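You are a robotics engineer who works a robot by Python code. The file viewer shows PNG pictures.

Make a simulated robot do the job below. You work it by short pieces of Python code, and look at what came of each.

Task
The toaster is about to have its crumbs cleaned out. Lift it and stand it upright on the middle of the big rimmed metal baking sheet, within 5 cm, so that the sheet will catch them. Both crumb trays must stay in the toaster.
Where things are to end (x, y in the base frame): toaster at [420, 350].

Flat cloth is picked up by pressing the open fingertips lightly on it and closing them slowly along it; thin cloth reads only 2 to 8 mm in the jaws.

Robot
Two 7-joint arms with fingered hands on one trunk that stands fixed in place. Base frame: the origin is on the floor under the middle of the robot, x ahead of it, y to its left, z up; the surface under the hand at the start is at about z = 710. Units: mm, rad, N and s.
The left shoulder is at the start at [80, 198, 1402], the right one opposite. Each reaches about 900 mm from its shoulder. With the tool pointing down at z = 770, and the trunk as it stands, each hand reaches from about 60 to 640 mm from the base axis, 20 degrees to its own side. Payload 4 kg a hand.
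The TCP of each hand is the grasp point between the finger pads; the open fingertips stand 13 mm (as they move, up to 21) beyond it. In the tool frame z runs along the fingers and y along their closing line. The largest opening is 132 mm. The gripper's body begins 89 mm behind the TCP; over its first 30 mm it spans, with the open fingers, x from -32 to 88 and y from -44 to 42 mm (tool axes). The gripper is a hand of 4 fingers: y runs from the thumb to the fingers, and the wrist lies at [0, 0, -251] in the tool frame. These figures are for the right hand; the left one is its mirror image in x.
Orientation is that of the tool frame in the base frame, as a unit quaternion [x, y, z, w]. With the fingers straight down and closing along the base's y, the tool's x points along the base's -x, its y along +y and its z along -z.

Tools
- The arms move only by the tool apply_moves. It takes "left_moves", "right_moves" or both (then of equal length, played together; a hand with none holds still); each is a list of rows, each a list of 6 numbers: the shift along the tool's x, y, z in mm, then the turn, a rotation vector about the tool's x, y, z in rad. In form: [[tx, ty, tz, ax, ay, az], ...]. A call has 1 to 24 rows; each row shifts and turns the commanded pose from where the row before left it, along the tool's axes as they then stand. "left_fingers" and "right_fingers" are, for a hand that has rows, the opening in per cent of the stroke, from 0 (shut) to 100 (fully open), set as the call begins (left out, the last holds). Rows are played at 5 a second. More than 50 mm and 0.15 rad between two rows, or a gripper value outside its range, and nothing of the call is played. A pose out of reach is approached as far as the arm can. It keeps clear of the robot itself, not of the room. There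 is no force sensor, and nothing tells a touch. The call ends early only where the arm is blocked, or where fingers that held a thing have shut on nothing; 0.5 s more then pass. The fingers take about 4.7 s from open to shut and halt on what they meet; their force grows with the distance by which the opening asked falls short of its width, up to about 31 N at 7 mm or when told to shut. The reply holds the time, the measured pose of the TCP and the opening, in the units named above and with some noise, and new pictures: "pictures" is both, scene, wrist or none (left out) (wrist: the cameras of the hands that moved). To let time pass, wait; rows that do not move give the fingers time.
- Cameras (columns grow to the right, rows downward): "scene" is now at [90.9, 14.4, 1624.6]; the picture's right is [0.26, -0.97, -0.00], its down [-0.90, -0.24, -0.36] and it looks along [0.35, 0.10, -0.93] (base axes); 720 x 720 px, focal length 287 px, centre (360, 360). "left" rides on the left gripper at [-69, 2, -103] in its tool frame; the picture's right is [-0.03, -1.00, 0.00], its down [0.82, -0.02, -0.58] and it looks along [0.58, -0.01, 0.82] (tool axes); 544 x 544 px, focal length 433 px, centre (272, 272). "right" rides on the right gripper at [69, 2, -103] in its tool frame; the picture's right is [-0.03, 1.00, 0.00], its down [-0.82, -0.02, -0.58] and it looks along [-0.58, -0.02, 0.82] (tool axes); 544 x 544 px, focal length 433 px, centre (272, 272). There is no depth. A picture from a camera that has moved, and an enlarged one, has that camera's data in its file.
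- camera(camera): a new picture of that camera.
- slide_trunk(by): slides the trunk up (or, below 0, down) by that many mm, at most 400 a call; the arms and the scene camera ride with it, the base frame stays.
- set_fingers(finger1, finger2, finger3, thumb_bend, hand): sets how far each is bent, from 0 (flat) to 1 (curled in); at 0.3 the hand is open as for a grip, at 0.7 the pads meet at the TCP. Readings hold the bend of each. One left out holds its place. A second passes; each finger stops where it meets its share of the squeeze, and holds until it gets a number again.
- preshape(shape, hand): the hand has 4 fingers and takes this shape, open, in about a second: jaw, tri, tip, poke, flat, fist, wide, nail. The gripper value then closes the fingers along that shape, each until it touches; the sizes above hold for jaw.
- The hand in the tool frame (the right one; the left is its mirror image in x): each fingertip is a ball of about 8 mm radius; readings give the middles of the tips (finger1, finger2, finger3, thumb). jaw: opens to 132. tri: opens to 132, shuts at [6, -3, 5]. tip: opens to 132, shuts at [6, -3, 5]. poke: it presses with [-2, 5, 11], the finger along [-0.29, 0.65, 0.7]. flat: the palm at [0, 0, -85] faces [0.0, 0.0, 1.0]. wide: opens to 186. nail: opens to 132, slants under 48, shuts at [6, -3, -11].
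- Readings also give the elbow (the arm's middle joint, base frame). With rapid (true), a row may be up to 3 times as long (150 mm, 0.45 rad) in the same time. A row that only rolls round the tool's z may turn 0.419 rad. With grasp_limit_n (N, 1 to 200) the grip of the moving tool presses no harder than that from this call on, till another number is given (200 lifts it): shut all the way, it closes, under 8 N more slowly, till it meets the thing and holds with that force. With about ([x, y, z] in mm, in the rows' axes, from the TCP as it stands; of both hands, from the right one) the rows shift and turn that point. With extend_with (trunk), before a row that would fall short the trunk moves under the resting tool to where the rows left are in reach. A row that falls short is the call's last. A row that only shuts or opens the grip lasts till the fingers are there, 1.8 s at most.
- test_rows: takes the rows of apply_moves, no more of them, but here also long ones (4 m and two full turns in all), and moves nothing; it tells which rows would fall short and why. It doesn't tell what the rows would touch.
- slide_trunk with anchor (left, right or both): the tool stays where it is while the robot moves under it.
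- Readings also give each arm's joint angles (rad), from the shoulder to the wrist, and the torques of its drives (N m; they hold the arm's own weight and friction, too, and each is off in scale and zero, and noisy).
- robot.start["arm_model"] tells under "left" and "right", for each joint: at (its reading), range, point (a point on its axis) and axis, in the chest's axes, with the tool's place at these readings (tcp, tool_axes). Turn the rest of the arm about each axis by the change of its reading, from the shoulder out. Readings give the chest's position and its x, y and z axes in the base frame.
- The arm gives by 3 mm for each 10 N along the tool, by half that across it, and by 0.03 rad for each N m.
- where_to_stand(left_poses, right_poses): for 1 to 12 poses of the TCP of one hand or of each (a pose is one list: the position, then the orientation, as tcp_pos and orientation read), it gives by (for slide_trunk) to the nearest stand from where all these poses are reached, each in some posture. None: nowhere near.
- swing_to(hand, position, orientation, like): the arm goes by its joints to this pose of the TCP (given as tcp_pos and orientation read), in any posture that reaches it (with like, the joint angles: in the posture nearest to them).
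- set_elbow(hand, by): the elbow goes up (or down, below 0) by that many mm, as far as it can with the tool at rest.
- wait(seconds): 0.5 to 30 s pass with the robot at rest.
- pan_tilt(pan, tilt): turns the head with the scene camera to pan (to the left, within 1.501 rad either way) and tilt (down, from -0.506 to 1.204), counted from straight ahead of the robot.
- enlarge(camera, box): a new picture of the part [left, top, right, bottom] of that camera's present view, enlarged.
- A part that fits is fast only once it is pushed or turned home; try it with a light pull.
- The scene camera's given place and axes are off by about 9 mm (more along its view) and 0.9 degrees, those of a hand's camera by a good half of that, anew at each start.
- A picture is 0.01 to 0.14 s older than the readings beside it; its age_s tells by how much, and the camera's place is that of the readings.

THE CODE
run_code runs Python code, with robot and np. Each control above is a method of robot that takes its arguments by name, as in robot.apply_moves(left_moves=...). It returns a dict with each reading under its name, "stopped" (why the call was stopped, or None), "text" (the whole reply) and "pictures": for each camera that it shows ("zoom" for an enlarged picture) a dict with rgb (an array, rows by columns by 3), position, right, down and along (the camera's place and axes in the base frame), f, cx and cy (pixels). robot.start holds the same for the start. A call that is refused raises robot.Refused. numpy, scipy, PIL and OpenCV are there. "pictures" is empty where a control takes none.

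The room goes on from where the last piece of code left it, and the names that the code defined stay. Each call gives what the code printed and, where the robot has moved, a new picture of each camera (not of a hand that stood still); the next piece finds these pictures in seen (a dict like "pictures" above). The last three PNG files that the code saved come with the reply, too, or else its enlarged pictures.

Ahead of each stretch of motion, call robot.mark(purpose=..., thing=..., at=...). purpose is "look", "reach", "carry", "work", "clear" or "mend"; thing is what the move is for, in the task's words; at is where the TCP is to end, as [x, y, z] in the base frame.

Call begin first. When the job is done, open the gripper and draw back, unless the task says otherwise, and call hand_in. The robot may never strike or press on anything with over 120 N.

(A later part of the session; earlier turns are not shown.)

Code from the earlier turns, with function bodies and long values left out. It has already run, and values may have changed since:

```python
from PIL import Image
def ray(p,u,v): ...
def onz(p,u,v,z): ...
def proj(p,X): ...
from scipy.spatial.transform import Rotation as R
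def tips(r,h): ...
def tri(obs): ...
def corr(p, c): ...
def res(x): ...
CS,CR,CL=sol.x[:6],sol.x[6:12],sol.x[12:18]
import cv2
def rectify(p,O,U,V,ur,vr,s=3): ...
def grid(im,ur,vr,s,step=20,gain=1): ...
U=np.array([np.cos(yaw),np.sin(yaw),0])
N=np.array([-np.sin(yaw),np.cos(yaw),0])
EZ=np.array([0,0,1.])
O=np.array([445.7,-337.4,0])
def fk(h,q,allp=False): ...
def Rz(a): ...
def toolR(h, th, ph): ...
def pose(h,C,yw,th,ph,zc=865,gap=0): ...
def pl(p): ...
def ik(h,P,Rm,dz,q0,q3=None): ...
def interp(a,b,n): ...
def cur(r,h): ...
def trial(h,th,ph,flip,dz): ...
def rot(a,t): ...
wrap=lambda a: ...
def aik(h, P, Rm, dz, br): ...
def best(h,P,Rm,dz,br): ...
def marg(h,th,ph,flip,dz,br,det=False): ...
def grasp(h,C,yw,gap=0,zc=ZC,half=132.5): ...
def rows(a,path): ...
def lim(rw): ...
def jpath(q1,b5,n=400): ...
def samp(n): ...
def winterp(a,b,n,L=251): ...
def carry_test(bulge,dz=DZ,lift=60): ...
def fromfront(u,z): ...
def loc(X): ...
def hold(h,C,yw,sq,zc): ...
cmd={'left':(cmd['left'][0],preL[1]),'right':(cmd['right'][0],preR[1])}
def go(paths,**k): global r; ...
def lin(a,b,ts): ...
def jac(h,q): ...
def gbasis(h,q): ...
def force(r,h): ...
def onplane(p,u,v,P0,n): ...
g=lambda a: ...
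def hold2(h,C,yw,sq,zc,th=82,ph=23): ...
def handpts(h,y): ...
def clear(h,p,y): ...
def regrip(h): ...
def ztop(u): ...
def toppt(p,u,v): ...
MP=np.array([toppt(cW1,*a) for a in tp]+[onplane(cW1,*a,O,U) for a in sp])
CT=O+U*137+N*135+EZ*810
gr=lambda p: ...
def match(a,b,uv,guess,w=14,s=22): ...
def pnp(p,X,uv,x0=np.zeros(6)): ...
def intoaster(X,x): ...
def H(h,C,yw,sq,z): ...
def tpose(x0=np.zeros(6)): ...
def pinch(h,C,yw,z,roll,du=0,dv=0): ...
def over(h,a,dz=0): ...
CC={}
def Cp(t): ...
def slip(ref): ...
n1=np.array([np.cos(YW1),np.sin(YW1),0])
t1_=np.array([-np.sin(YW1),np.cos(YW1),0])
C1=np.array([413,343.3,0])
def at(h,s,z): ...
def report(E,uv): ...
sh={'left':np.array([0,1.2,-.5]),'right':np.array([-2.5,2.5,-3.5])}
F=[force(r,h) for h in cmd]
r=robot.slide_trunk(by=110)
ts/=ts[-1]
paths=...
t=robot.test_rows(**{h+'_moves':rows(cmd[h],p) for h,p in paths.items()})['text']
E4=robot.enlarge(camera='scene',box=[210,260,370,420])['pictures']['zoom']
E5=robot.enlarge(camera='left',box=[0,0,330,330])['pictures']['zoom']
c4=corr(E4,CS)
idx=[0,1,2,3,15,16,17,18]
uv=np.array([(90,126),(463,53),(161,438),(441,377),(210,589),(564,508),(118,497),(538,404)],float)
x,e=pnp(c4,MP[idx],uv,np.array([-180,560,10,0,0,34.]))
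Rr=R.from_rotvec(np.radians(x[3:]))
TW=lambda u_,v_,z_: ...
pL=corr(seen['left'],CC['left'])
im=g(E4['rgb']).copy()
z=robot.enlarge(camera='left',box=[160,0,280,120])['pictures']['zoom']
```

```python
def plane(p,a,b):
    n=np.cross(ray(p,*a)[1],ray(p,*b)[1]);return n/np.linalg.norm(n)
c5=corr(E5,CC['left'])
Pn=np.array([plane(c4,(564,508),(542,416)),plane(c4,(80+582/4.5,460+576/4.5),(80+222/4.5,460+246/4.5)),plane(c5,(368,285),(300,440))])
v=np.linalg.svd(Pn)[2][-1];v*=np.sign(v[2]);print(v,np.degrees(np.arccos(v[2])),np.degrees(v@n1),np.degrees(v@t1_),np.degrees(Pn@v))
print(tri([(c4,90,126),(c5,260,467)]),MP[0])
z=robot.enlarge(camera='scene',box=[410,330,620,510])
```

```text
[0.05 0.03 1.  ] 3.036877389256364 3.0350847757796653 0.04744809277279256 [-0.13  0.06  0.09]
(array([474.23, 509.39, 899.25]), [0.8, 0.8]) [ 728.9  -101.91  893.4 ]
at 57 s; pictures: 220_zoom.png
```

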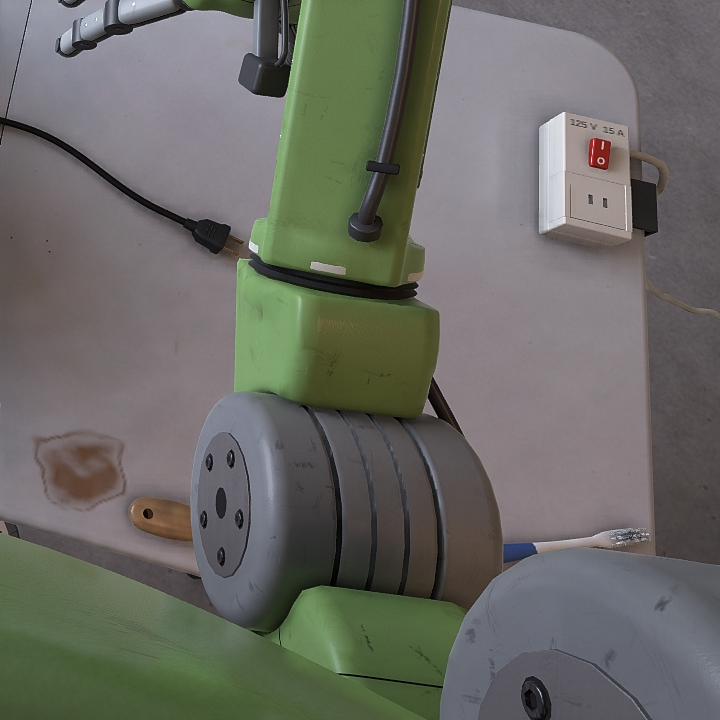

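Request:
hand_in()

```text
Handed in.
```

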